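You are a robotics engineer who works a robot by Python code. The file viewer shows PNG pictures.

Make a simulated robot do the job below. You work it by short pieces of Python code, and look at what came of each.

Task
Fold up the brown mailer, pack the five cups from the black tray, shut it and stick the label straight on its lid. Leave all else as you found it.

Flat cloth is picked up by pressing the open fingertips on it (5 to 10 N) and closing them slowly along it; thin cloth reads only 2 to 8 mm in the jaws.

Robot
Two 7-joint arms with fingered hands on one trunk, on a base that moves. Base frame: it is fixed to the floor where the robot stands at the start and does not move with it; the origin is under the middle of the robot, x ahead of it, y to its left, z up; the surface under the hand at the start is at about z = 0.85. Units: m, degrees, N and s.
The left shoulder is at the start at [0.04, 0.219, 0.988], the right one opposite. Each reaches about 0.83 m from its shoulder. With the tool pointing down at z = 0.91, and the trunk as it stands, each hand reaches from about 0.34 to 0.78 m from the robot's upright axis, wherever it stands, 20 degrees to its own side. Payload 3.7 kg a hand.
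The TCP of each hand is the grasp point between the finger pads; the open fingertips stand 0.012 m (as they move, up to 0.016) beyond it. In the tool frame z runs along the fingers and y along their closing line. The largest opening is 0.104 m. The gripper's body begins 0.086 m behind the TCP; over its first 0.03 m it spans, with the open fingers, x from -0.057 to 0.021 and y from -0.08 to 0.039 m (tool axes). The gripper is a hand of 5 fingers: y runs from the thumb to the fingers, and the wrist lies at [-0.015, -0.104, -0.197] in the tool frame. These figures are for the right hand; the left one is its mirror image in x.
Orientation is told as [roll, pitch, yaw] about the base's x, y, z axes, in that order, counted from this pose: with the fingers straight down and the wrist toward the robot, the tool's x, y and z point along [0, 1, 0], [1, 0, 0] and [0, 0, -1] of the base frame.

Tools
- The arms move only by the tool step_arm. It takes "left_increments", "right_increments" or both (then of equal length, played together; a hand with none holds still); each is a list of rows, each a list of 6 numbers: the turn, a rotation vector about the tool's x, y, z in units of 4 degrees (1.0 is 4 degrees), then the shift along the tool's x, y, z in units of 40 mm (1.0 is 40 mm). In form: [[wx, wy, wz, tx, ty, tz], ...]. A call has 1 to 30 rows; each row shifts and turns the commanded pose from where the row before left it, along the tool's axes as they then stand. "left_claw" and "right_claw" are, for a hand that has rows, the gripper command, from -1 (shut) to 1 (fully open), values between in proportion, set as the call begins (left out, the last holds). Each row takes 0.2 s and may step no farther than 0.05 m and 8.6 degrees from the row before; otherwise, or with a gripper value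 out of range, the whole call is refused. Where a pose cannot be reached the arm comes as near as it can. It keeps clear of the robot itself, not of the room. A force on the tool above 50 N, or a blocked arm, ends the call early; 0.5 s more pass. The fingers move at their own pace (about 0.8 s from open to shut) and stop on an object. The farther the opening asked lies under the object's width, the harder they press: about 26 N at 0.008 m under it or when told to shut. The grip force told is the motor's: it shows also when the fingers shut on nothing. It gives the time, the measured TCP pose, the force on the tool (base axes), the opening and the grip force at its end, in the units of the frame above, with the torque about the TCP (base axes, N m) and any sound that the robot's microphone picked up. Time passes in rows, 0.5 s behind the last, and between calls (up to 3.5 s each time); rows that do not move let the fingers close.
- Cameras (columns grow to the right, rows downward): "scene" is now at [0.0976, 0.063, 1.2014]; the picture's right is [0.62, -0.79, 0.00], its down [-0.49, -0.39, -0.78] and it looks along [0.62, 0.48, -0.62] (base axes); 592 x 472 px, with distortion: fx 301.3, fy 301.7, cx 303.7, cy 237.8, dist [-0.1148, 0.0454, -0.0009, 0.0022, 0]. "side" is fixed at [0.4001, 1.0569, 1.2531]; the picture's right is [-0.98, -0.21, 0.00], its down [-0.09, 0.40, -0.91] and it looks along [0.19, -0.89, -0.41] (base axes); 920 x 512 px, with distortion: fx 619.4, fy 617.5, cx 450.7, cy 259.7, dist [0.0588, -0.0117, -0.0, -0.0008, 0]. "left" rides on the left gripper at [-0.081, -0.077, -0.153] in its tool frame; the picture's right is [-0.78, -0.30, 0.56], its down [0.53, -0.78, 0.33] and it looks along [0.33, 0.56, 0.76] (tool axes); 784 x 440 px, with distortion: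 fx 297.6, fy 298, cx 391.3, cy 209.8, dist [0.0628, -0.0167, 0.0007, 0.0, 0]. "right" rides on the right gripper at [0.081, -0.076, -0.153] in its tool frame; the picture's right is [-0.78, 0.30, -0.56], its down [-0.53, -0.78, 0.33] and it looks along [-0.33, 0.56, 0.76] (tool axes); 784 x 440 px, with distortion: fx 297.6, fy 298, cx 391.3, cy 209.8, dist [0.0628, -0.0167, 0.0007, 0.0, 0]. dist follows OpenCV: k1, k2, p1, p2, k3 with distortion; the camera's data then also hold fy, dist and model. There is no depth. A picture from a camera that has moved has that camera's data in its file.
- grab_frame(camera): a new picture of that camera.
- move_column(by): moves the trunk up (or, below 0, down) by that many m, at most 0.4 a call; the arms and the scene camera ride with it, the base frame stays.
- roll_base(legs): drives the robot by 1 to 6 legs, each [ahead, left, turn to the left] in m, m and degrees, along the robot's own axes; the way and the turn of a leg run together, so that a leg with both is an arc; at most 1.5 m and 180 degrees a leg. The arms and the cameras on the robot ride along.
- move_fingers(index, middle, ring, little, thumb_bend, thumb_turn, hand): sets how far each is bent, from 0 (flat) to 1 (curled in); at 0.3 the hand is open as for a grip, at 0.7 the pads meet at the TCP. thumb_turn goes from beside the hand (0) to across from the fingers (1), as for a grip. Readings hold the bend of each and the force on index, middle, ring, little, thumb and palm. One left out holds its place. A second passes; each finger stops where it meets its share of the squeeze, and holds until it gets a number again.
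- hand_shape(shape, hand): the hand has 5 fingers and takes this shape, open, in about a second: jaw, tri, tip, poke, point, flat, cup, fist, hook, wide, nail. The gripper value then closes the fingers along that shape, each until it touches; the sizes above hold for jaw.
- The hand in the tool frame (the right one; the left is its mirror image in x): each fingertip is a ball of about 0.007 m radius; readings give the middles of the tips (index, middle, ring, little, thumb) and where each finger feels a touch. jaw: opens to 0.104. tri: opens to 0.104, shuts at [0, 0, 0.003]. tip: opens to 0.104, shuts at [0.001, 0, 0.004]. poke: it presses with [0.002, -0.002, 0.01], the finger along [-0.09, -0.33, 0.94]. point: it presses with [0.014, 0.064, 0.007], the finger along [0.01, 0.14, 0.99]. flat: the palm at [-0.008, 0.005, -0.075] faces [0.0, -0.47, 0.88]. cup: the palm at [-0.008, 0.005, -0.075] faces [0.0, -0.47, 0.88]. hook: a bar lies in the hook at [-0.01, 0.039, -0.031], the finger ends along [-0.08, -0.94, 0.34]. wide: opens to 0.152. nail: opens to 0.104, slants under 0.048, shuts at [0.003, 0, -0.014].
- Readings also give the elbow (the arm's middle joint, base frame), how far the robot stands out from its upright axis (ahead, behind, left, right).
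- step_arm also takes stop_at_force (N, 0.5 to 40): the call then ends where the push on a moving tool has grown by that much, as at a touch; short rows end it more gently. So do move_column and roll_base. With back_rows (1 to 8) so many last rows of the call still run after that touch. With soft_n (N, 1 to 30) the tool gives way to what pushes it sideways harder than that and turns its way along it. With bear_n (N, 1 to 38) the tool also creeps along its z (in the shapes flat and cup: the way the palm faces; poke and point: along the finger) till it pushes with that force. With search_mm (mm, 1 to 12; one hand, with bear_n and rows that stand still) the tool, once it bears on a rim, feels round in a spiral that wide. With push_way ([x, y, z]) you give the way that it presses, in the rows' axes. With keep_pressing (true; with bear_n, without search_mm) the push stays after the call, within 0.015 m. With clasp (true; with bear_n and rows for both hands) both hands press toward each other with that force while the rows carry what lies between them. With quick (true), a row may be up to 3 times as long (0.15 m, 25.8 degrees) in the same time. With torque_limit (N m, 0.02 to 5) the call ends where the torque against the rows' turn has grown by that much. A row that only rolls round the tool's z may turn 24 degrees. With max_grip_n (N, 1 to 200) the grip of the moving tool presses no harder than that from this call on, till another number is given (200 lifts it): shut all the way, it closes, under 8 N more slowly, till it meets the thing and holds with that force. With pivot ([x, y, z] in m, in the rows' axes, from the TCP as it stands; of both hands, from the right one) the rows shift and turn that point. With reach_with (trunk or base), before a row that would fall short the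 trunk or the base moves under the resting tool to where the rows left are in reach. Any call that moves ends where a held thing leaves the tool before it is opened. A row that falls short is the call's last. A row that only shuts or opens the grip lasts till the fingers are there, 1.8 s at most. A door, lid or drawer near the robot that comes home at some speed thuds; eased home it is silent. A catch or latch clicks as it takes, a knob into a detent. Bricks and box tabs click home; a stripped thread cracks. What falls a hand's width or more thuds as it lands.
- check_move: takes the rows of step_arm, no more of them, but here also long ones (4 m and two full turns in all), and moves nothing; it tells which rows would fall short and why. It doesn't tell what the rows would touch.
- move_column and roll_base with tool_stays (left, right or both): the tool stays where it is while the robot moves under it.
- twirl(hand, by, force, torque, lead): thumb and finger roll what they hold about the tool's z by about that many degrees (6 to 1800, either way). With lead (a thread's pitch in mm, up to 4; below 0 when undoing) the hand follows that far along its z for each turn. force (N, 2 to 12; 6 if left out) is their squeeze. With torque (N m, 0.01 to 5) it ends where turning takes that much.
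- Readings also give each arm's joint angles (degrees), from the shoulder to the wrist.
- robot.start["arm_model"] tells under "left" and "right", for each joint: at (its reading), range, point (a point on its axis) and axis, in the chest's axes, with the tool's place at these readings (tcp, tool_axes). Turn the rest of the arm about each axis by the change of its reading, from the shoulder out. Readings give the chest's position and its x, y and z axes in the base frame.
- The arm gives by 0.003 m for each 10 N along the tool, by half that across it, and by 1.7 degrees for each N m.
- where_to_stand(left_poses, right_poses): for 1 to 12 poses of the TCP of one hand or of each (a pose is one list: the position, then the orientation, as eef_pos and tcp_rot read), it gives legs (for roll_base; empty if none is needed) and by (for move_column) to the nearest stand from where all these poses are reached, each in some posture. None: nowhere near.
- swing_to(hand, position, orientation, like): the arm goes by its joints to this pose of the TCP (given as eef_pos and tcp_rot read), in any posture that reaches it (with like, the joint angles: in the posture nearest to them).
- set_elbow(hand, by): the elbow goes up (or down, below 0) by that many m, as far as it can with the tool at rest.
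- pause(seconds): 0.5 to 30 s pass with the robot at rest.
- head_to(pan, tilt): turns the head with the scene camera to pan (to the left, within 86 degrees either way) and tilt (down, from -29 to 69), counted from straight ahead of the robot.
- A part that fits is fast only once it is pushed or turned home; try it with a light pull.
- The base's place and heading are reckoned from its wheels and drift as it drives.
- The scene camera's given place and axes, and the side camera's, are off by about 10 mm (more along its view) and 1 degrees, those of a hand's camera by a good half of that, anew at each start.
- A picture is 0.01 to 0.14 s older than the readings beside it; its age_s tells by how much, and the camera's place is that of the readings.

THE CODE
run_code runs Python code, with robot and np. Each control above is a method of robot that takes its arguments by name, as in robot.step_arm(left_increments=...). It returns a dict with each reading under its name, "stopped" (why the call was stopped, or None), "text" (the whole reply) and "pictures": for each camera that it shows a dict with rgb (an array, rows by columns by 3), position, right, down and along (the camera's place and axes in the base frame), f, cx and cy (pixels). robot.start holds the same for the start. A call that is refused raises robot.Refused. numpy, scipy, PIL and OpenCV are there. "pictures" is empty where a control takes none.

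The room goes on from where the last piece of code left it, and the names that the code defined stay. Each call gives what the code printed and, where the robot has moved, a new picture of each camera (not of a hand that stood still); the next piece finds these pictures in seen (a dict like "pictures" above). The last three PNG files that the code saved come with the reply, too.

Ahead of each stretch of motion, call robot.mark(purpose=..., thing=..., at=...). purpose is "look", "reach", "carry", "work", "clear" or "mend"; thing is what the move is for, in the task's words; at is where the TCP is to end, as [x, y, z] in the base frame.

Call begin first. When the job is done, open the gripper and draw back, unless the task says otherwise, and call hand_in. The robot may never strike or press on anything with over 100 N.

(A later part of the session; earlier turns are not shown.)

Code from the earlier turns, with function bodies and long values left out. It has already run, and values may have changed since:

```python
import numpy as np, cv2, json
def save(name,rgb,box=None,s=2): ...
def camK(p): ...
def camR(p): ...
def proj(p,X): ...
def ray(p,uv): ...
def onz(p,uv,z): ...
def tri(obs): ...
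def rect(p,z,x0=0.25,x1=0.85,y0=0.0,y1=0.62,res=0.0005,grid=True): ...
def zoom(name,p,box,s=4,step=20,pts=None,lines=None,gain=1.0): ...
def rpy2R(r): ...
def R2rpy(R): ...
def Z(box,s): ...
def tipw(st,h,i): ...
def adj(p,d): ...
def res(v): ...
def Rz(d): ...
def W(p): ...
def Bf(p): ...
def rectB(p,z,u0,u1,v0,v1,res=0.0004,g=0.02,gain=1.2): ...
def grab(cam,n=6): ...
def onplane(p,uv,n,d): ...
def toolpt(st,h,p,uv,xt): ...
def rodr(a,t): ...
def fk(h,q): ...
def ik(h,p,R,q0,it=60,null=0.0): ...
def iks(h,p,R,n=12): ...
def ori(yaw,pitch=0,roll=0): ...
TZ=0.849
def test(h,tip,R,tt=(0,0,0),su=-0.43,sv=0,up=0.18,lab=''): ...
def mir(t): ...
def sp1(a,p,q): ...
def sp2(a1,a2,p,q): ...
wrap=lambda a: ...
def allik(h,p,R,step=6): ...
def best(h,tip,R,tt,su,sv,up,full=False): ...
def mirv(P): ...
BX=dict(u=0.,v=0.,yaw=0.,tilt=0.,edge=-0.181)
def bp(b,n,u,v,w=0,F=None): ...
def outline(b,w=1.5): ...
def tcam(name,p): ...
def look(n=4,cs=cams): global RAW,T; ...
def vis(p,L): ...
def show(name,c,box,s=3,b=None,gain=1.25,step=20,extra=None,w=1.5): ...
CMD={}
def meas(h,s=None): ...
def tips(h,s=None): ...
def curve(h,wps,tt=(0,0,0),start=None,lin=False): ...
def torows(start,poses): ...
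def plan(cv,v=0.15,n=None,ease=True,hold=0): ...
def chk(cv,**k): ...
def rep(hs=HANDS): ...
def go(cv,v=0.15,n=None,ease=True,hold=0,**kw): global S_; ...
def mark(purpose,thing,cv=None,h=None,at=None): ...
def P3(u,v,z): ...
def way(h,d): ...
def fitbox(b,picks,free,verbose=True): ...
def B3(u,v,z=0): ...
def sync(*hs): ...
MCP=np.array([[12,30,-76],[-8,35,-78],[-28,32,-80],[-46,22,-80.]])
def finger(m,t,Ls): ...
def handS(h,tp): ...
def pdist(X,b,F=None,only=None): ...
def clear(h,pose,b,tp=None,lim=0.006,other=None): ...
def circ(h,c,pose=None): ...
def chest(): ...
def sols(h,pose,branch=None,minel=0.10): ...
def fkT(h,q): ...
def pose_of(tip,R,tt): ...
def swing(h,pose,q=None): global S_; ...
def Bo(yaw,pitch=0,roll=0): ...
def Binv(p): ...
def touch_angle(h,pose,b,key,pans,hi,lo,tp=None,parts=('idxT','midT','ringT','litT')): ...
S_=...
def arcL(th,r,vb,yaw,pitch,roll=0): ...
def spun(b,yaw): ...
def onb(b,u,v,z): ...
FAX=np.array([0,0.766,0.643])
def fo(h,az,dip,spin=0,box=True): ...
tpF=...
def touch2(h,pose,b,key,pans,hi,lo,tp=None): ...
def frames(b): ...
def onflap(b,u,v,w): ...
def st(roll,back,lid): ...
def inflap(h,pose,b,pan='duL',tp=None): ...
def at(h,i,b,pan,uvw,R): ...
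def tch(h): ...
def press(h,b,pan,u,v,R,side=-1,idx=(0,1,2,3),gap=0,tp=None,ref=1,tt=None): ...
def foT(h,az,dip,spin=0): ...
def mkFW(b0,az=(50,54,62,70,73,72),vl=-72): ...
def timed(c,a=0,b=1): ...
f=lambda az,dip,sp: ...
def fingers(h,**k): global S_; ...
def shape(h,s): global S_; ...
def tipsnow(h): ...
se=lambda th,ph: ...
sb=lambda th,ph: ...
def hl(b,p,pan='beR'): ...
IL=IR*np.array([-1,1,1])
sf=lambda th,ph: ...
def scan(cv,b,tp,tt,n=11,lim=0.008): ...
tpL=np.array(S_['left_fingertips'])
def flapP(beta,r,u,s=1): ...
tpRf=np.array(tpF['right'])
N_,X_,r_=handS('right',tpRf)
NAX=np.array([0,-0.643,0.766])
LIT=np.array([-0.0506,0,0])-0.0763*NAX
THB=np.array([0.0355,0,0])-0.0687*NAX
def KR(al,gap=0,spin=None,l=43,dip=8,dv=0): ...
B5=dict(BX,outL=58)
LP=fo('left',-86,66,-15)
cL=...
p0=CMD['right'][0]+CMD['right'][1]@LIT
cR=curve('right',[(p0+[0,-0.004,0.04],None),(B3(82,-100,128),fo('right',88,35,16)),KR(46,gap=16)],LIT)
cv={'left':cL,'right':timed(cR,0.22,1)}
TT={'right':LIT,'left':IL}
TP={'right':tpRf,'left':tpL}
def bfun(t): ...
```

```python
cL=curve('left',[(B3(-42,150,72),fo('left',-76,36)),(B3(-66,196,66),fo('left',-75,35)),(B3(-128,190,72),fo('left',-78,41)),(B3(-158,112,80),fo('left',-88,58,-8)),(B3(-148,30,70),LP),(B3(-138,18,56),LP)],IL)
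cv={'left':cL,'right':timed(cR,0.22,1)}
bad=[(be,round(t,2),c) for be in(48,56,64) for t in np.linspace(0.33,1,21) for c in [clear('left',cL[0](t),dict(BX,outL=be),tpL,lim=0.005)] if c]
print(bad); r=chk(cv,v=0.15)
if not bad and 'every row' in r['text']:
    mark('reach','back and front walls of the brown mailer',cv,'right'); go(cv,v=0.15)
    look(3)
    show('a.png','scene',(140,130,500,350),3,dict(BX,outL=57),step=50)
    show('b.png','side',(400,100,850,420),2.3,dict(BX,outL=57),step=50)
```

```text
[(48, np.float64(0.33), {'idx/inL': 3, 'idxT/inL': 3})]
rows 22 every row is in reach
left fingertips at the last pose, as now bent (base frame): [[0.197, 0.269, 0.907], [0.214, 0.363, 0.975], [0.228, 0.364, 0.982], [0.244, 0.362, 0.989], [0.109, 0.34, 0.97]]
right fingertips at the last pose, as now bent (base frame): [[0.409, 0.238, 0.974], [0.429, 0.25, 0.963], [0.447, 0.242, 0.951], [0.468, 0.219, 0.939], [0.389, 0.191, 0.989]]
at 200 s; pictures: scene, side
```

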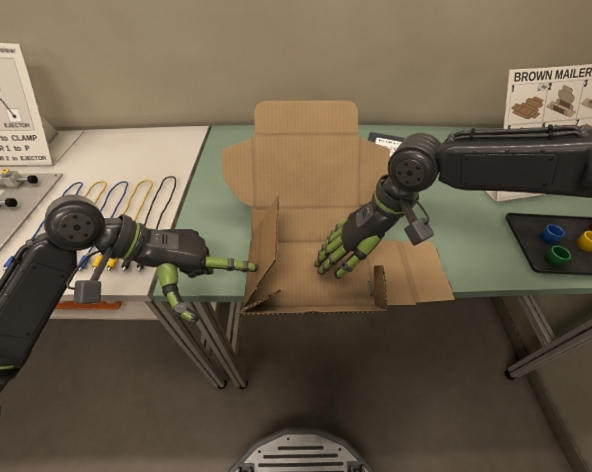

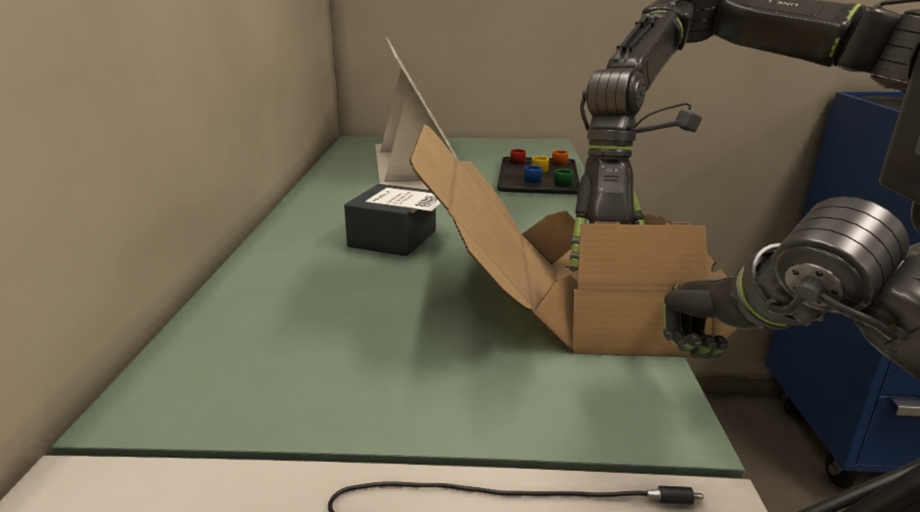

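```python
mark('reach','back and front walls of the brown mailer',cv,'right'); go(cv,v=0.15)
print(S_['left_fingertips'][0],S_['right_fingertips'])
look(3)
show('a.png','scene',(140,130,500,350),3,dict(BX,outL=57),step=50)
show('b.png','side',(400,100,850,420),2.3,dict(BX,outL=57),step=50)
show('c.png','right',(200,0,700,330),2,dict(BX,outL=57),step=50)
```

```text
t 205.3 stopped: None {}
  left tcp [-246.7   69.3   77.4] err [-1.5 -1.   0.2] 0.1deg F [-0.4  0.1 -0.2] ff [0.1, 0.0, 0.1, 0.1, 0.0, 0.0] open 0.1143 q [71, 33, -68, 128, 79, -97, -10] elb z 0.21
  right tcp [ -99.6 -162.4   60.2] err [-0.9  1.   0.1] 0.3deg F [ 0.4 -0.2  0.8] ff [0.0, 0.1, 0.0, 0.1, 0.0, 0.1] open 0.0 q [65, 44, -74, 68, 147, -74, -60] elb z 0.20
[-0.0124, 0.0959, -0.0249] [[0.0128, 0.0959, -0.0239], [-0.0104, 0.1068, -0.0193], [-0.0321, 0.0966, -0.0238], [-0.0551, 0.0757, -0.0357], [0.0398, 0.0569, -0.0477]]
at 205 s; pictures: scene, right, left, side, a.png, b.png, c.png
```

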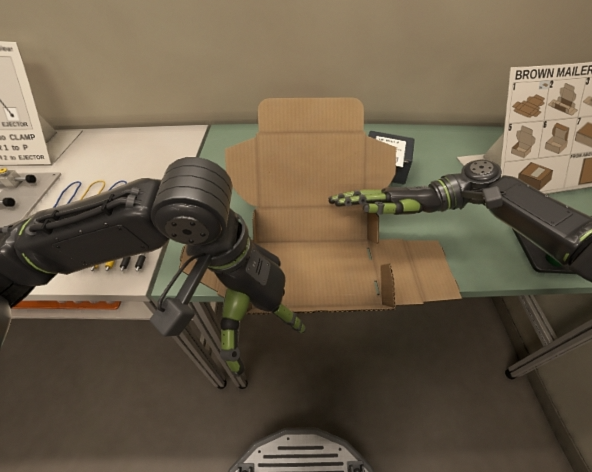

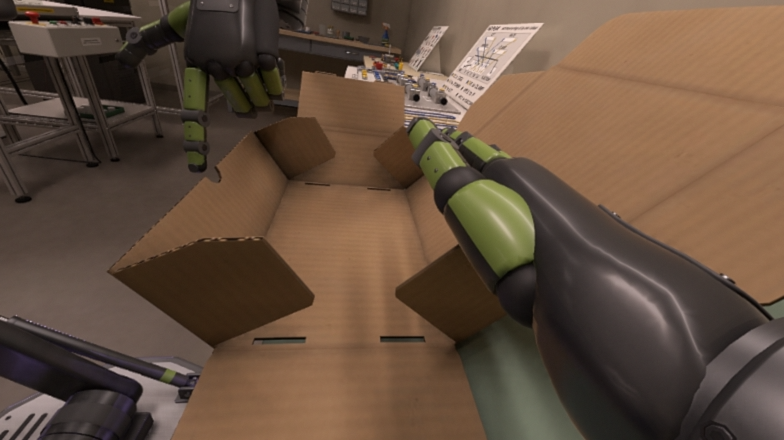

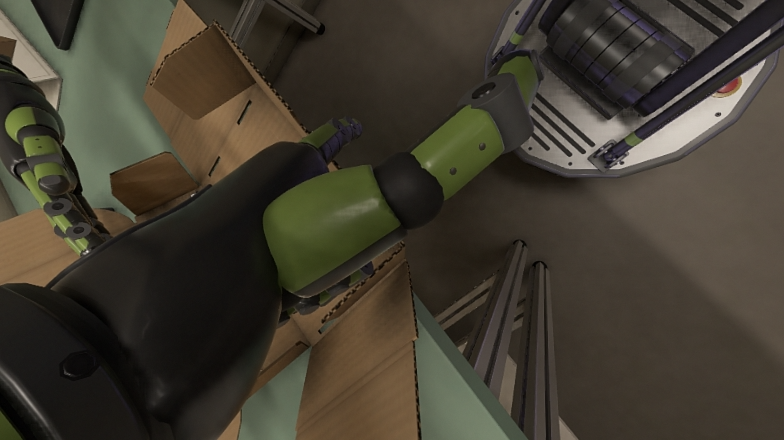

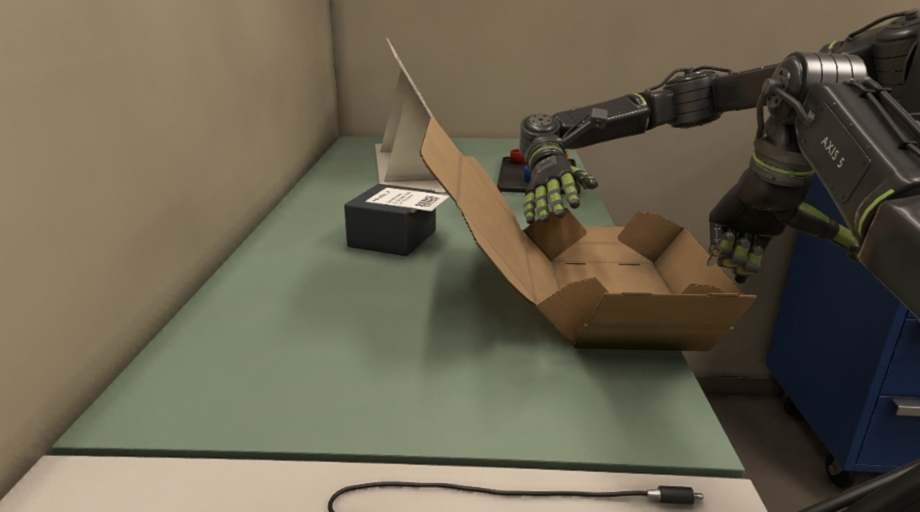

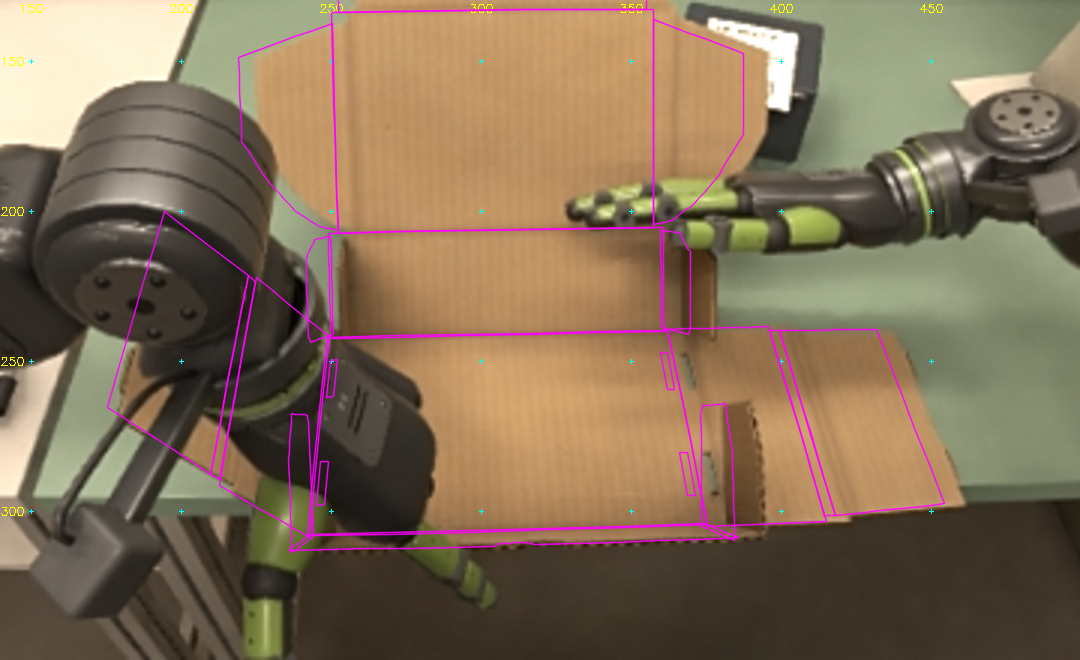

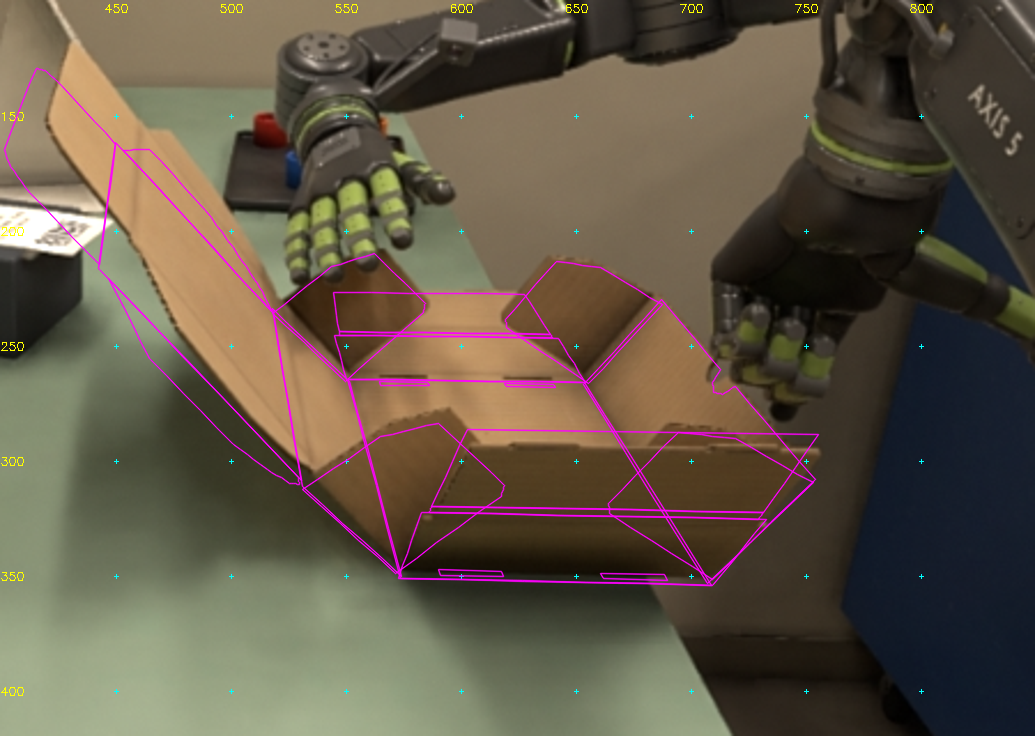

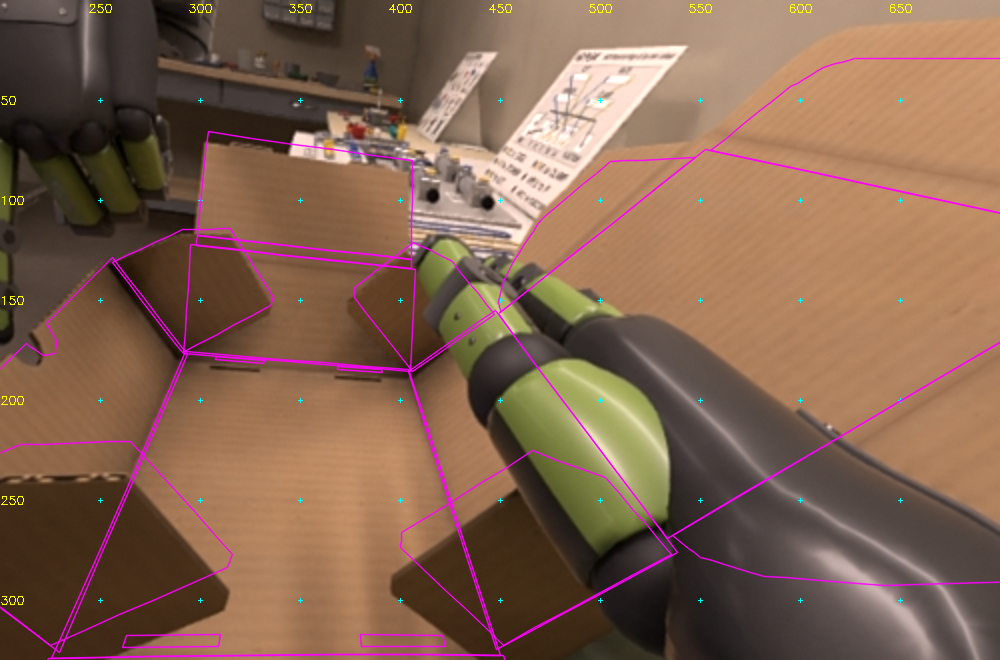

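```python
zb=Z((400,100),2.3); zc=Z((200,0),2); za=Z((140,130),3)
B6=dict(BX,outL=52,back=47)
pk=[('right','base',-56.5,-114.6,1.5,(254,340.5)),('right','base',-25,-114.6,1.5,(305,340)),('right','base',25,-114.6,1.5,(380,339)),('right','base',56.5,-114.6,1.5,(424,339)),
('right','base',-56.5,114.6,1.5,zc(210,367)),('right','base',56.5,114.6,1.5,zc(381,380)),
('right','feR',-148,-118,0,(109,270)),('right','feR',-145,-165.5,0,(200,238)),('right','feR',-132.4,-190.5,0,(264,237)),('right','feR',-84,-190.5,0,zc(229,592)),('right','beR',84,-191,0,zc(391,577)),
('right','inL',-71.3,272.6,1.5,zc(207,143)),('side','inL',-71.3,272.6,0,zb(819,452)),('side','inL',71.3,272.6,0,zb(473,446)),
('scene','inR',-71.3,-272.6,1.5,za(965,504)),('scene','inR',71.3,-272.6,1.5,za(897,335)),('side','base',56.5,-114.6,1.5,zb(379,377)),('side','base',-56.5,-114.6,1.5,zb(553,378)),('side','back',151,111,0,zb(316,468))]
fitbox(B6,pk,['u','v','yaw','front','back','feR','beR','outL'])
show('c.png','right',(80,50,580,400),2,B6,step=50)
show('b.png','side',(400,100,850,420),2.3,B6,step=50)
```

```text
{'u': -0.132, 'v': -0.0545, 'yaw': 1.5499, 'front': 58.184, 'back': 47.7959, 'feR': 90.7257, 'beR': 88.2733, 'outL': 51.5157} [-1.3  0.2 -0.8 -0.6 -0.5 -0.9 -0.2 -1.2 -0.7  0.2 -0.5 -0.   3.4  3.6
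  1.   1.  -1.6 -0.2 -0.3 -0.3 -0.1  0.  -2.1  0.9 -0.4 -0.2 -1.1  0.2
  0.8 -0.3 -0.5 -2.  -0.1 -1.5 -1.1 -1.1 -3.5 -2.7]
at 205 s; pictures: c.png, b.png
```

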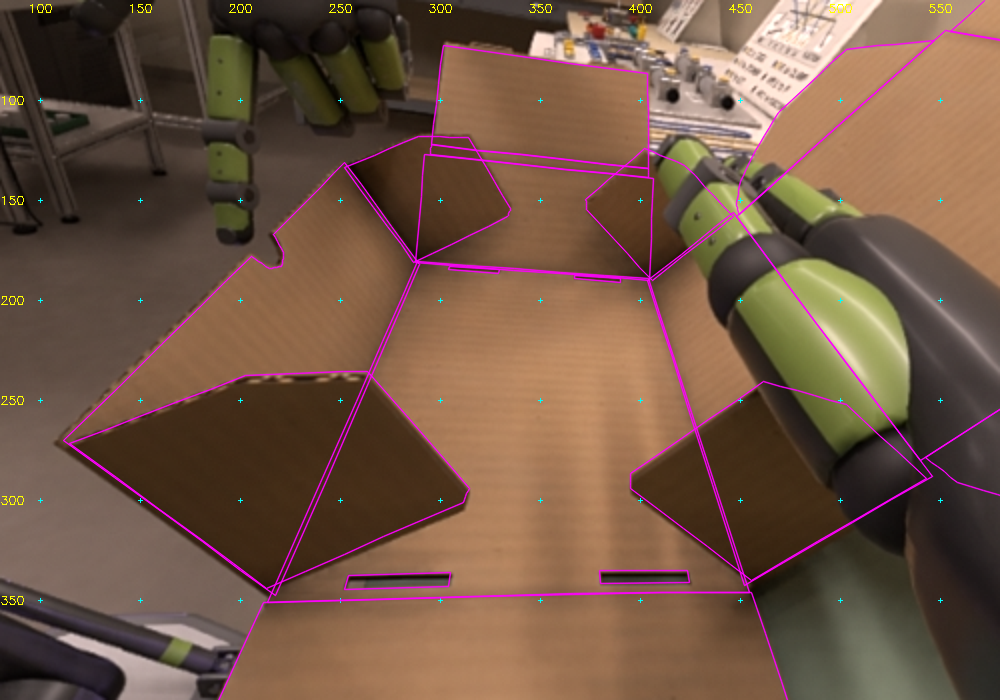

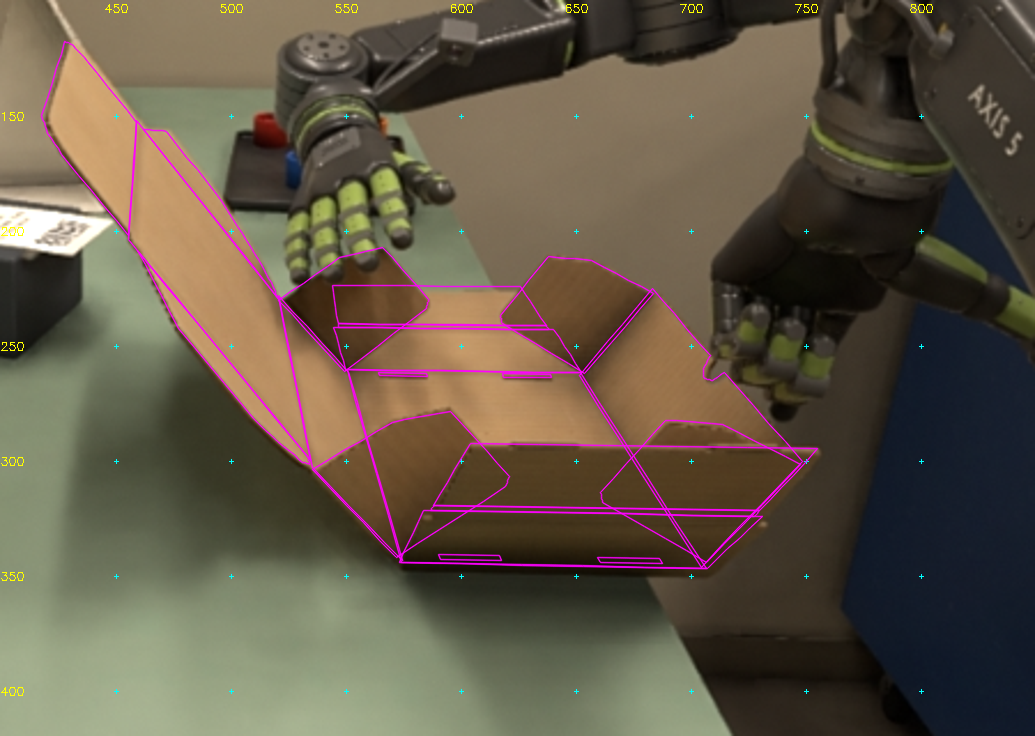

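```python
BX.update(B6)
cv={'right':curve('right',[KR(42,gap=4,spin=30),KR(37,gap=-1,spin=27),KR(27,gap=-1.5,spin=22),KR(17,gap=-1.5,spin=18),KR(7,gap=-1.5,spin=16)],LIT)}
print([clear('right',cv['right'][0](t),dict(BX,back=90-al),tpRf,lim=0.006) for t,al in[(0.3,42),(0.6,27),(0.8,17),(1,7)]])
mark('work','back wall of the brown mailer',cv); go(cv,v=0.05)
print(tch('right'),S_['right_fingertips'])
look(3)
B7=dict(BX,back=83)
show('b.png','side',(400,50,850,420),2.3,B7,step=50)
show('c.png','right',(80,50,680,440),1.8,B7,step=50)
```

```text
[{}, {}, {}, {'thb/feR': 1, 'thbT/feR': 1}]
t 207.5 stopped: None {}
  left tcp [-246.6   69.1   77.4] err [-1.4 -1.2  0.2] 0.2deg F [-0.5 -0.7  0. ] ff [0.1, 0.1, 0.0, 0.0, 0.1, 0.0] open 0.1143 q [70, 33, -68, 128, 79, -97, -10] elb z 0.21
  right tcp [-154.9 -182.3   22.7] err [0.3 0.7 0.5] 0.1deg F [0.4 0.1 0.9] ff [0.0, 0.0, 0.0, 0.7, 0.0, 0.1] open 0.0 q [52, 56, -66, 87, 142, -65, -75] elb z 0.19
[None, None, None, [-0.0523, 0.045, -0.0558], None] [[0.0128, 0.0959, -0.0239], [-0.0104, 0.1068, -0.0193], [-0.0321, 0.0966, -0.0238], [-0.0556, 0.076, -0.0361], [0.0398, 0.0569, -0.0477]]
at 208 s; pictures: scene, right, side, b.png, c.png
```

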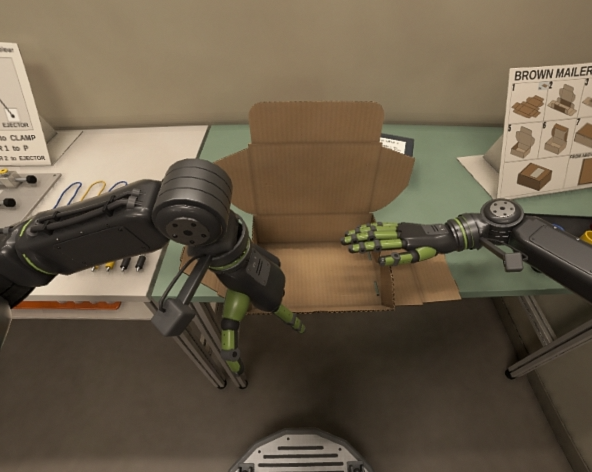

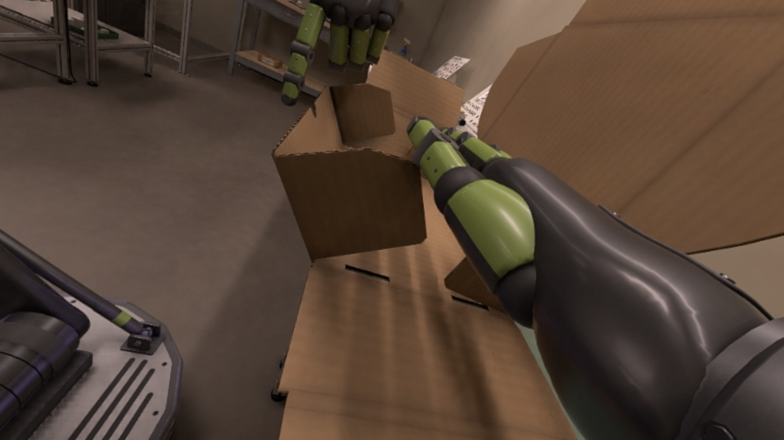

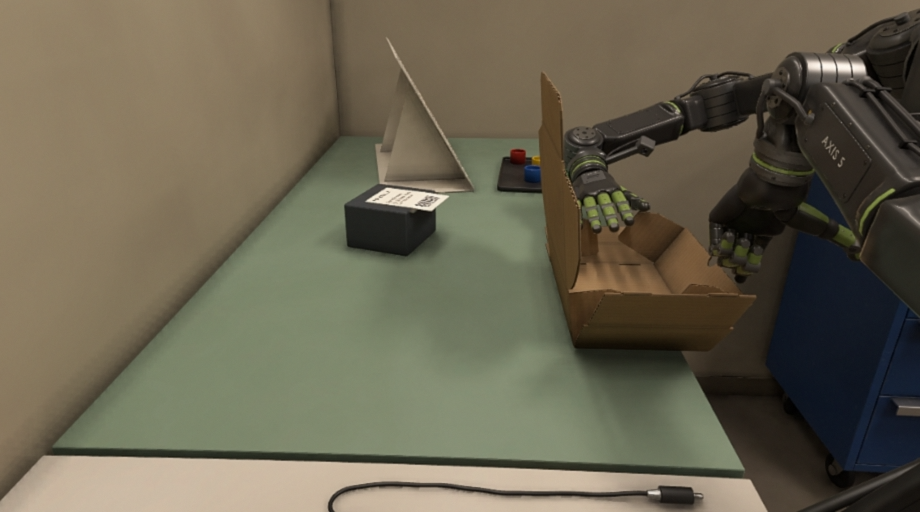

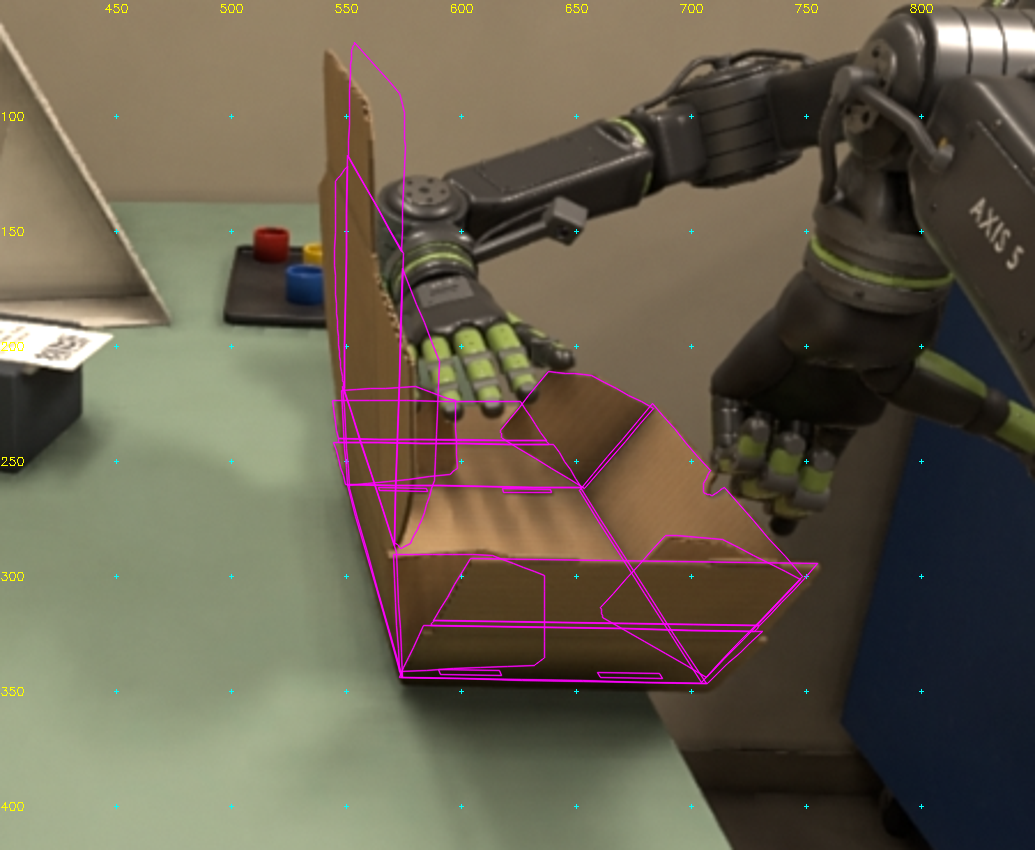

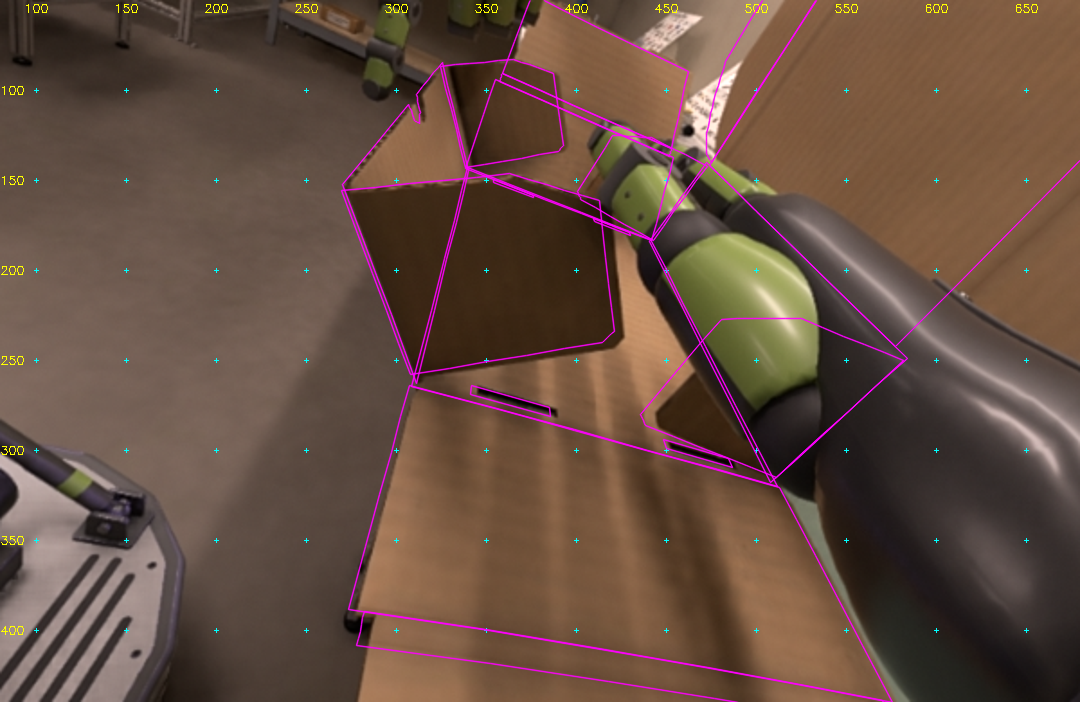

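```python
def piece(*segs):
    "segs: (curve, a, b) played one after the other"
    def f(t):
        cur=segs[0]
        for s in segs:
            if t>=s[1]: cur=s
        return timed(*cur)[0](t)
    return f,max(s[0][1]/(s[2]-s[1]) for s in segs)
k1=KR(6.5,gap=-3.5-3,spin=19); k2=KR(6.5,gap=-3.5-3,spin=5.5)
c1=curve('right',[k1],LIT); c2=curve('right',[k2],LIT,start=c1[0](1))
for k in(k1,k2): ps=pose_of(*k,LIT); print(np.round(Binv(k[0]),1),'thumb',np.round(Binv(ps[0]+ps[1]@THB),1))
cL=curve('left',[(B3(-120,31,54),LP),(B3(-89.5,30,56),LP)],IL)
print(touch2('left',cL[0](1),BX,'front',['front'],95,30,tpL),clear('left',cL[0](1),dict(BX,front=89),tpL,lim=0.012,other=('right',c2[0](1),tpRf)))
cv={'right':piece((c1,0,0.3),(c2,0.62,1)),'left':timed(cL,0.05,0.72)}
mark('work','front wall of the brown mailer',cv,'left'); go(cv,n=12,ease=False)
print(tch('right'),S_['right_fingertips'])
look(3)
B7=dict(BX,back=83,front=88)
show('b.png','side',(400,50,850,420),2.3,B7,step=50)
show('c.png','right',(80,20,680,410),1.8,B7,step=50)
```

```text
[  42.1 -119.5   75.7] thumb [ -41.8 -116.6   96.4]
[  42.1 -119.5   75.7] thumb [ -44.3 -119.4   76.4]
(87.0, 'idxT', 'front', [-132, 32, -8]) {'idx/front': 3, 'idxT/front': 1}
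t 210.4 stopped: None {}
  left tcp [-198.9   67.    75.7] err [-0.3 -0.8 -1.5] 0.2deg F [ 1.  -0.3  0.4] ff [0.1, 0.1, 0.1, 0.0, 0.0, 0.0] open 0.1144 q [71, 32, -68, 118, 78, -96, -19] elb z 0.22
  right tcp [-144.1 -184.6    9. ] err [-0.  -0.3  3.7] 0.6deg F [ 1.1 -1.4  7.4] ff [0.0, 0.1, 0.1, 1.4, 5.0, 0.1] open 0.0 q [49, 55, -63, 86, 140, -64, -85] elb z 0.18
[None, None, None, [-0.0515, 0.0428, -0.0523], [0.0337, 0.0445, -0.0486]] [[0.0128, 0.0959, -0.0239], [-0.0104, 0.1068, -0.0193], [-0.0321, 0.0966, -0.0238], [-0.0542, 0.0736, -0.0344], [0.0375, 0.0572, -0.0498]]
at 211 s; pictures: scene, right, left, side, b.png, c.png
```

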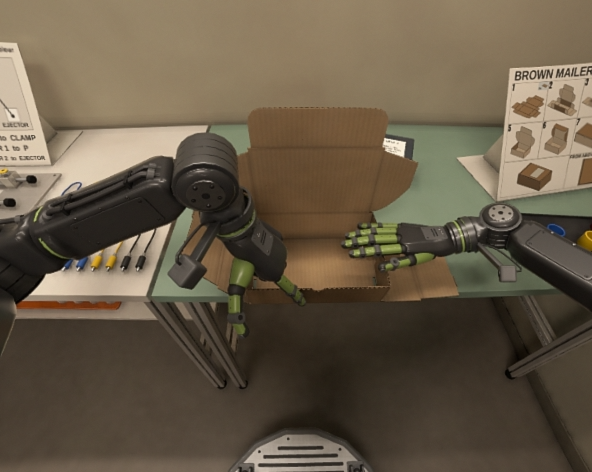

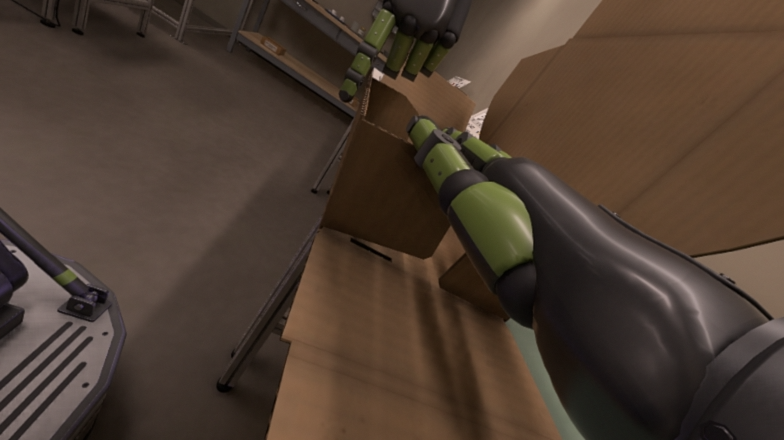

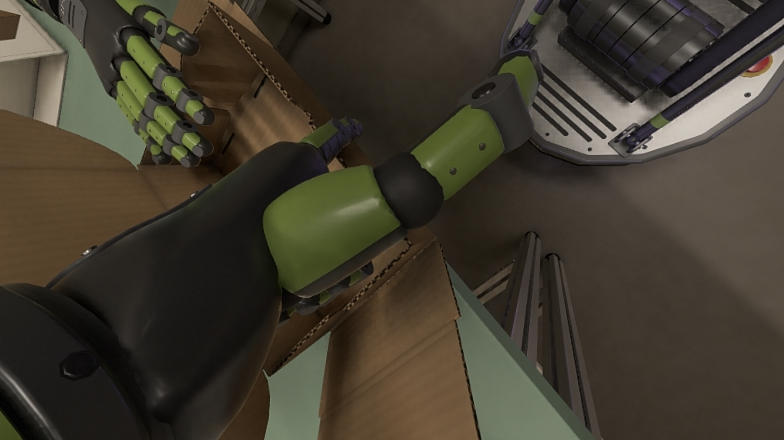

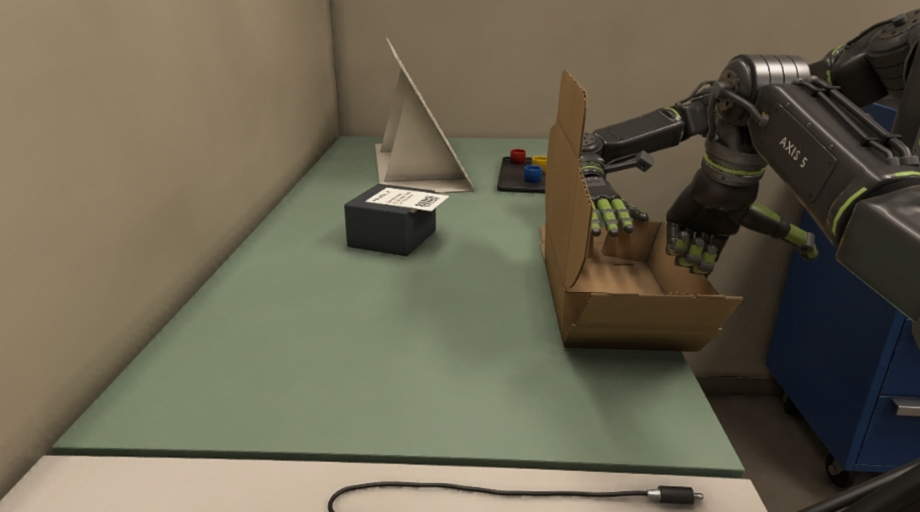

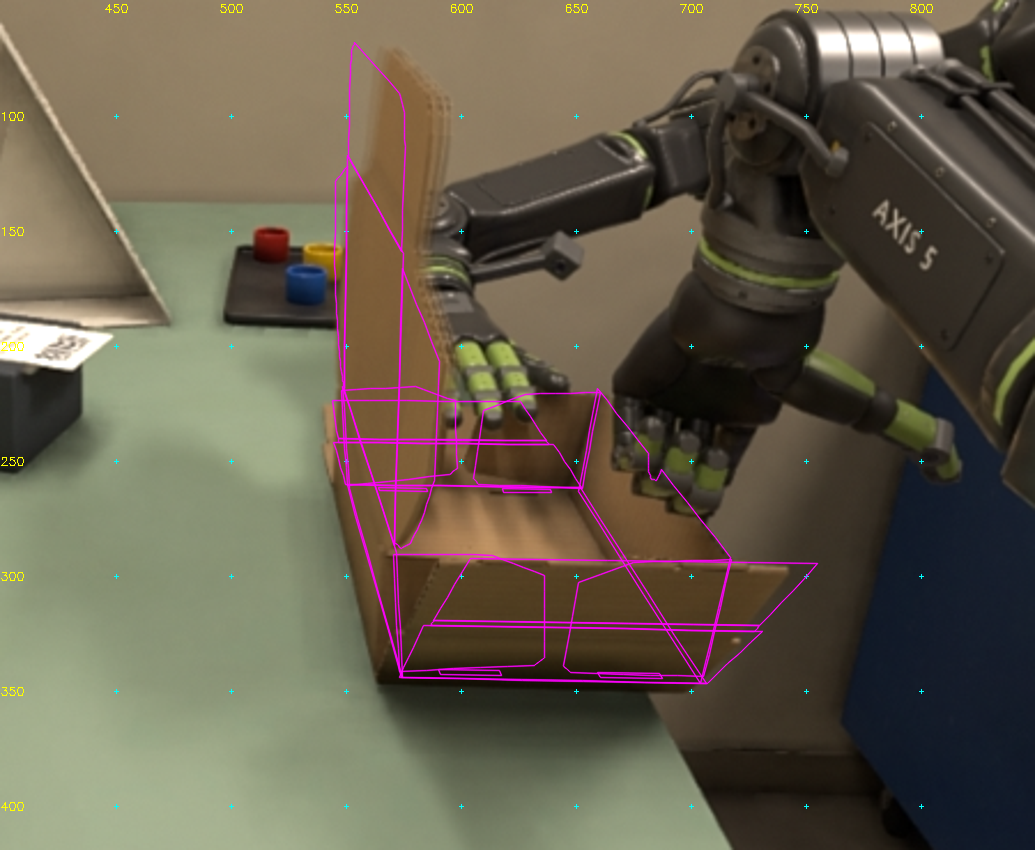

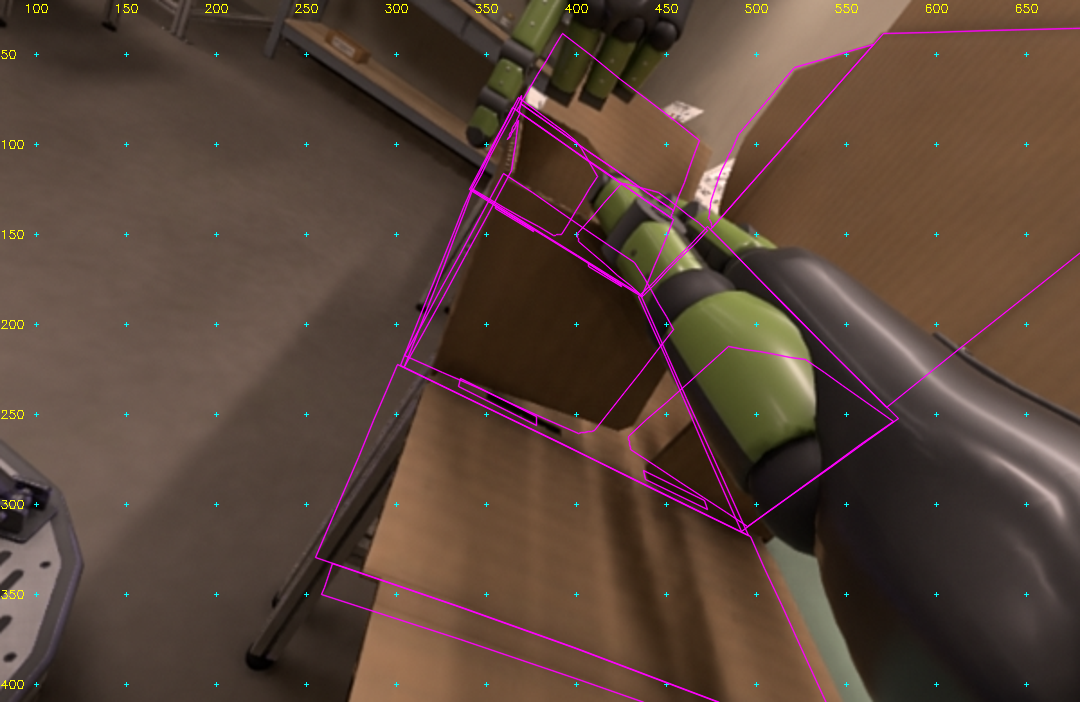

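```python
look(3)
B7=dict(BX,back=90,front=86); B7['u']+=0.010
show('a.png','scene',(160,90,480,330),3.3,None,step=50)
show('b.png','side',(500,50,800,380),3,None,step=50)
show('c.png','right',(250,40,560,360),3.2,None,step=50,gain=1.7)
```

```text
at 211 s; pictures: a.png, b.png, c.png
```

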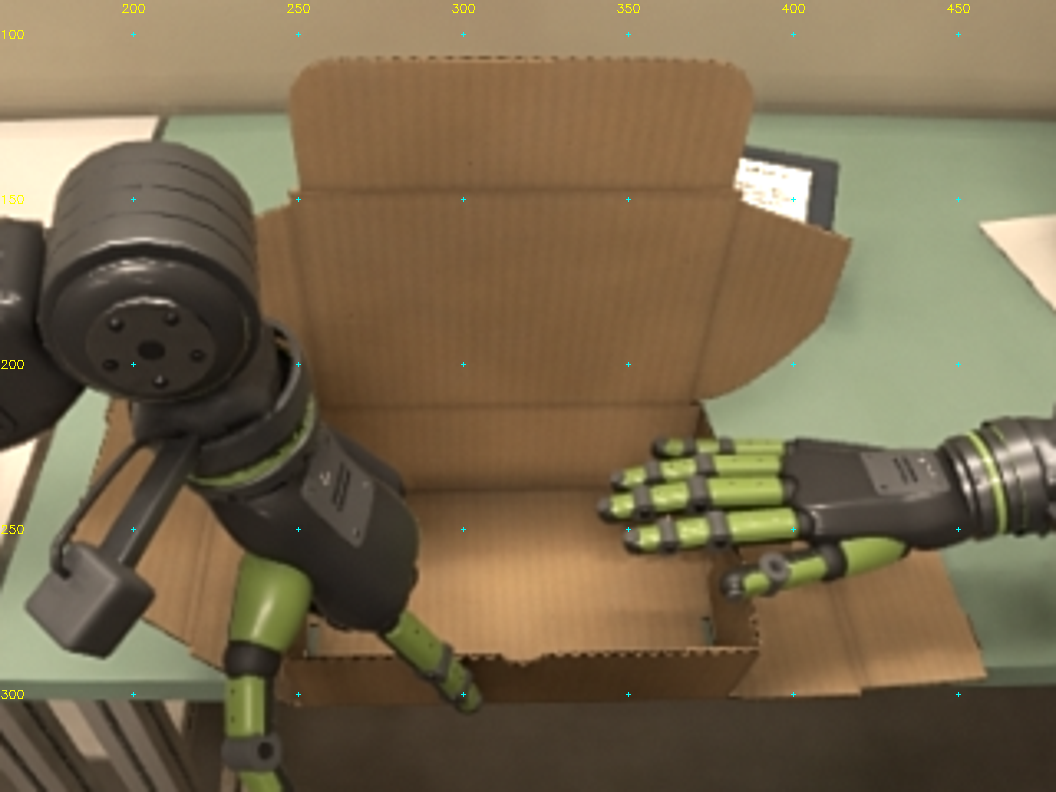

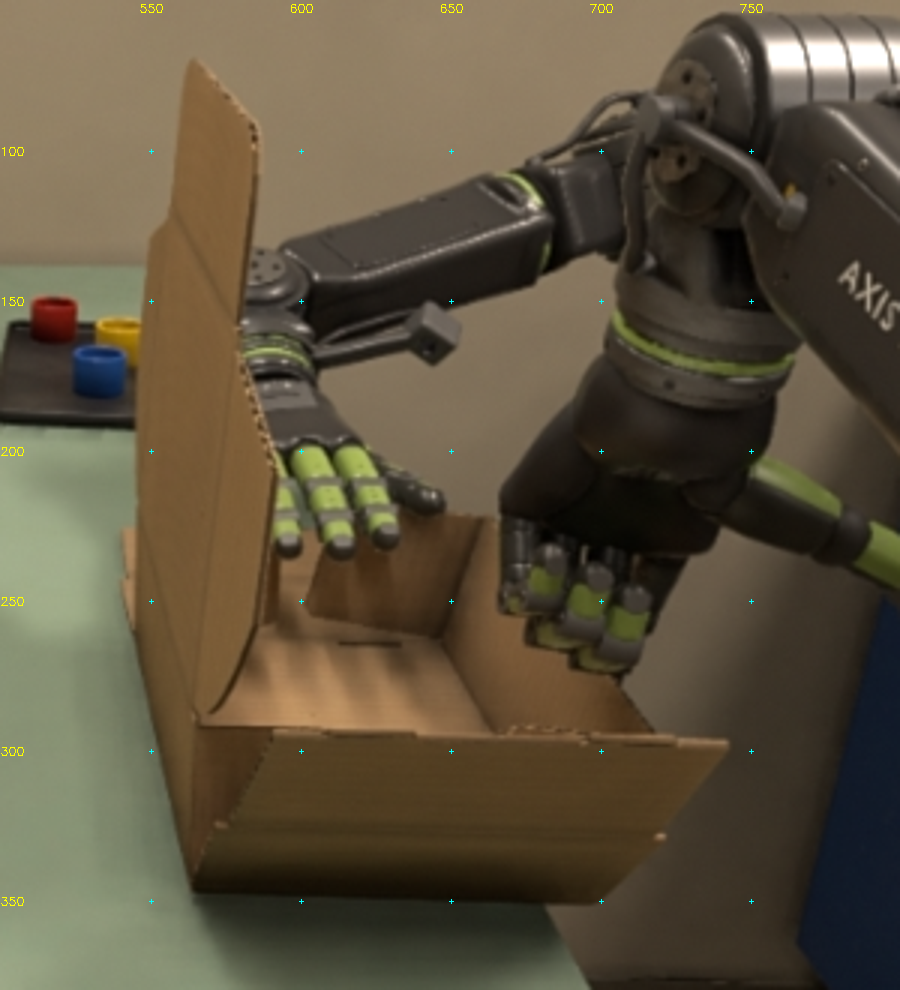

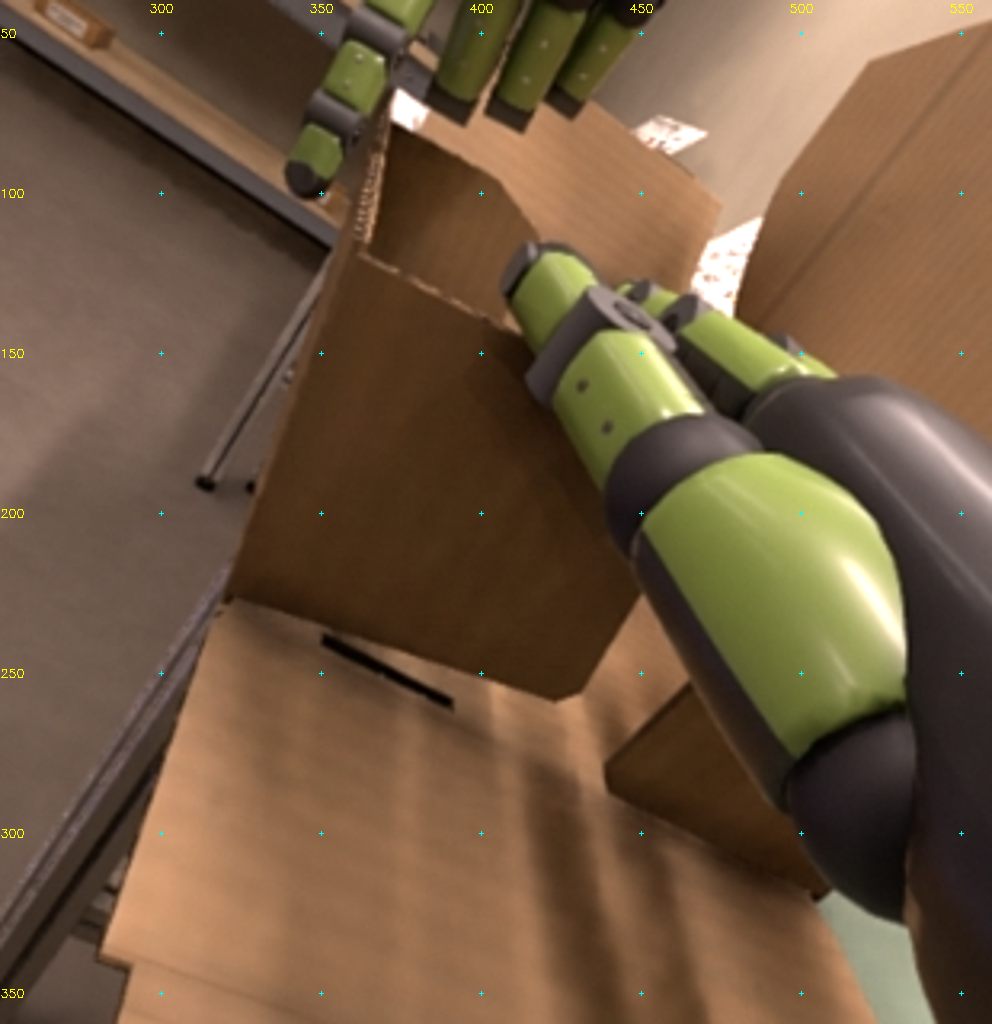

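```python
za=Z((160,90),3.3); zb=Z((500,50),3); zc=Z((250,40),3.2)
pk=[('right','base',-56.5,-114.6,1.5,zc(321,638)),('right','base',-25,-114.6,1.5,zc(454,706)),('right','outR',-78,-194.7,1.5,zc(103,955)),('right','outR',-78,-120.7,1.5,zc(217,613)),
('right','feR',-148,-118,0,zc(360,254)),('right','feL',-148,118,0,zc(392,122)),('right','feR',-80,-186,0,zc(554,700)),('right','beR',80,-186,0,zc(607,790)),
('right','inL',71.3,272.6,1.5,zc(722,205)),('side','inL',-71.3,272.6,0,zb(728,742)),('side','inL',71.3,272.6,0,zb(272,732)),
('scene','inR',-71.3,-272.6,1.5,za(985,679)),('scene','outR',-78,-194.7,1.5,za(861,694)),('side','base',-25,-114.6,1.5,zb(340,643)),('side','base',-56.5,-114.6,1.5,zb(401,644)),
('side','back',151,111,0,zb(195,712)),('side','front',-150,-118,0,zb(481,517)),('scene','front',-150,-118,0,za(758,650)),('scene','back',151,-111,0,za(700,402)),
('side','lid',302,111,0,zb(238,322)),('scene','lid',302,111,0,za(291,191)),('scene','lid',302,-111,0,za(739,189)),('side','duL',272,175,0,zb(276,462)),('side','base',77,120.7,-1.5,zb(192,890))]
fitbox(B7,pk,['u','v','yaw','front','back','feR','beR','outL','lid','duL'])
show('b.png','side',(500,50,800,380),3,B7,step=50)
show('c.png','right',(250,40,560,360),3.2,B7,step=50,gain=1.7)
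```

```text
{'u': -0.1203, 'v': -0.0543, 'yaw': 1.1043, 'front': 80.706, 'back': 87.6601, 'feR': 90.9823, 'beR': 84.9956, 'outL': 51.2123, 'lid': 3.9272, 'duL': 6.125} [-0.1  0.4 -0.3 -0.2  0.4 -1.  -0.1 -1.6 -0.6  0.6 -2.4 -1.9 -2.5  0.2
 -0.7  0.2 -0.7 -1.1 -1.1 -0.2 -0.   0.3  1.4 -2.1  0.4 -1.2 -2.  -1.3
 -1.4 -1.4 -0.8 -0.9 -0.6 -2.8  1.7 -1.5 -2.5  0.2 -0.4  2.2 -0.3  0.4
  2.  -0.   0.   2.7 -0.6 -0.5]
at 211 s; pictures: b.png, c.png
```

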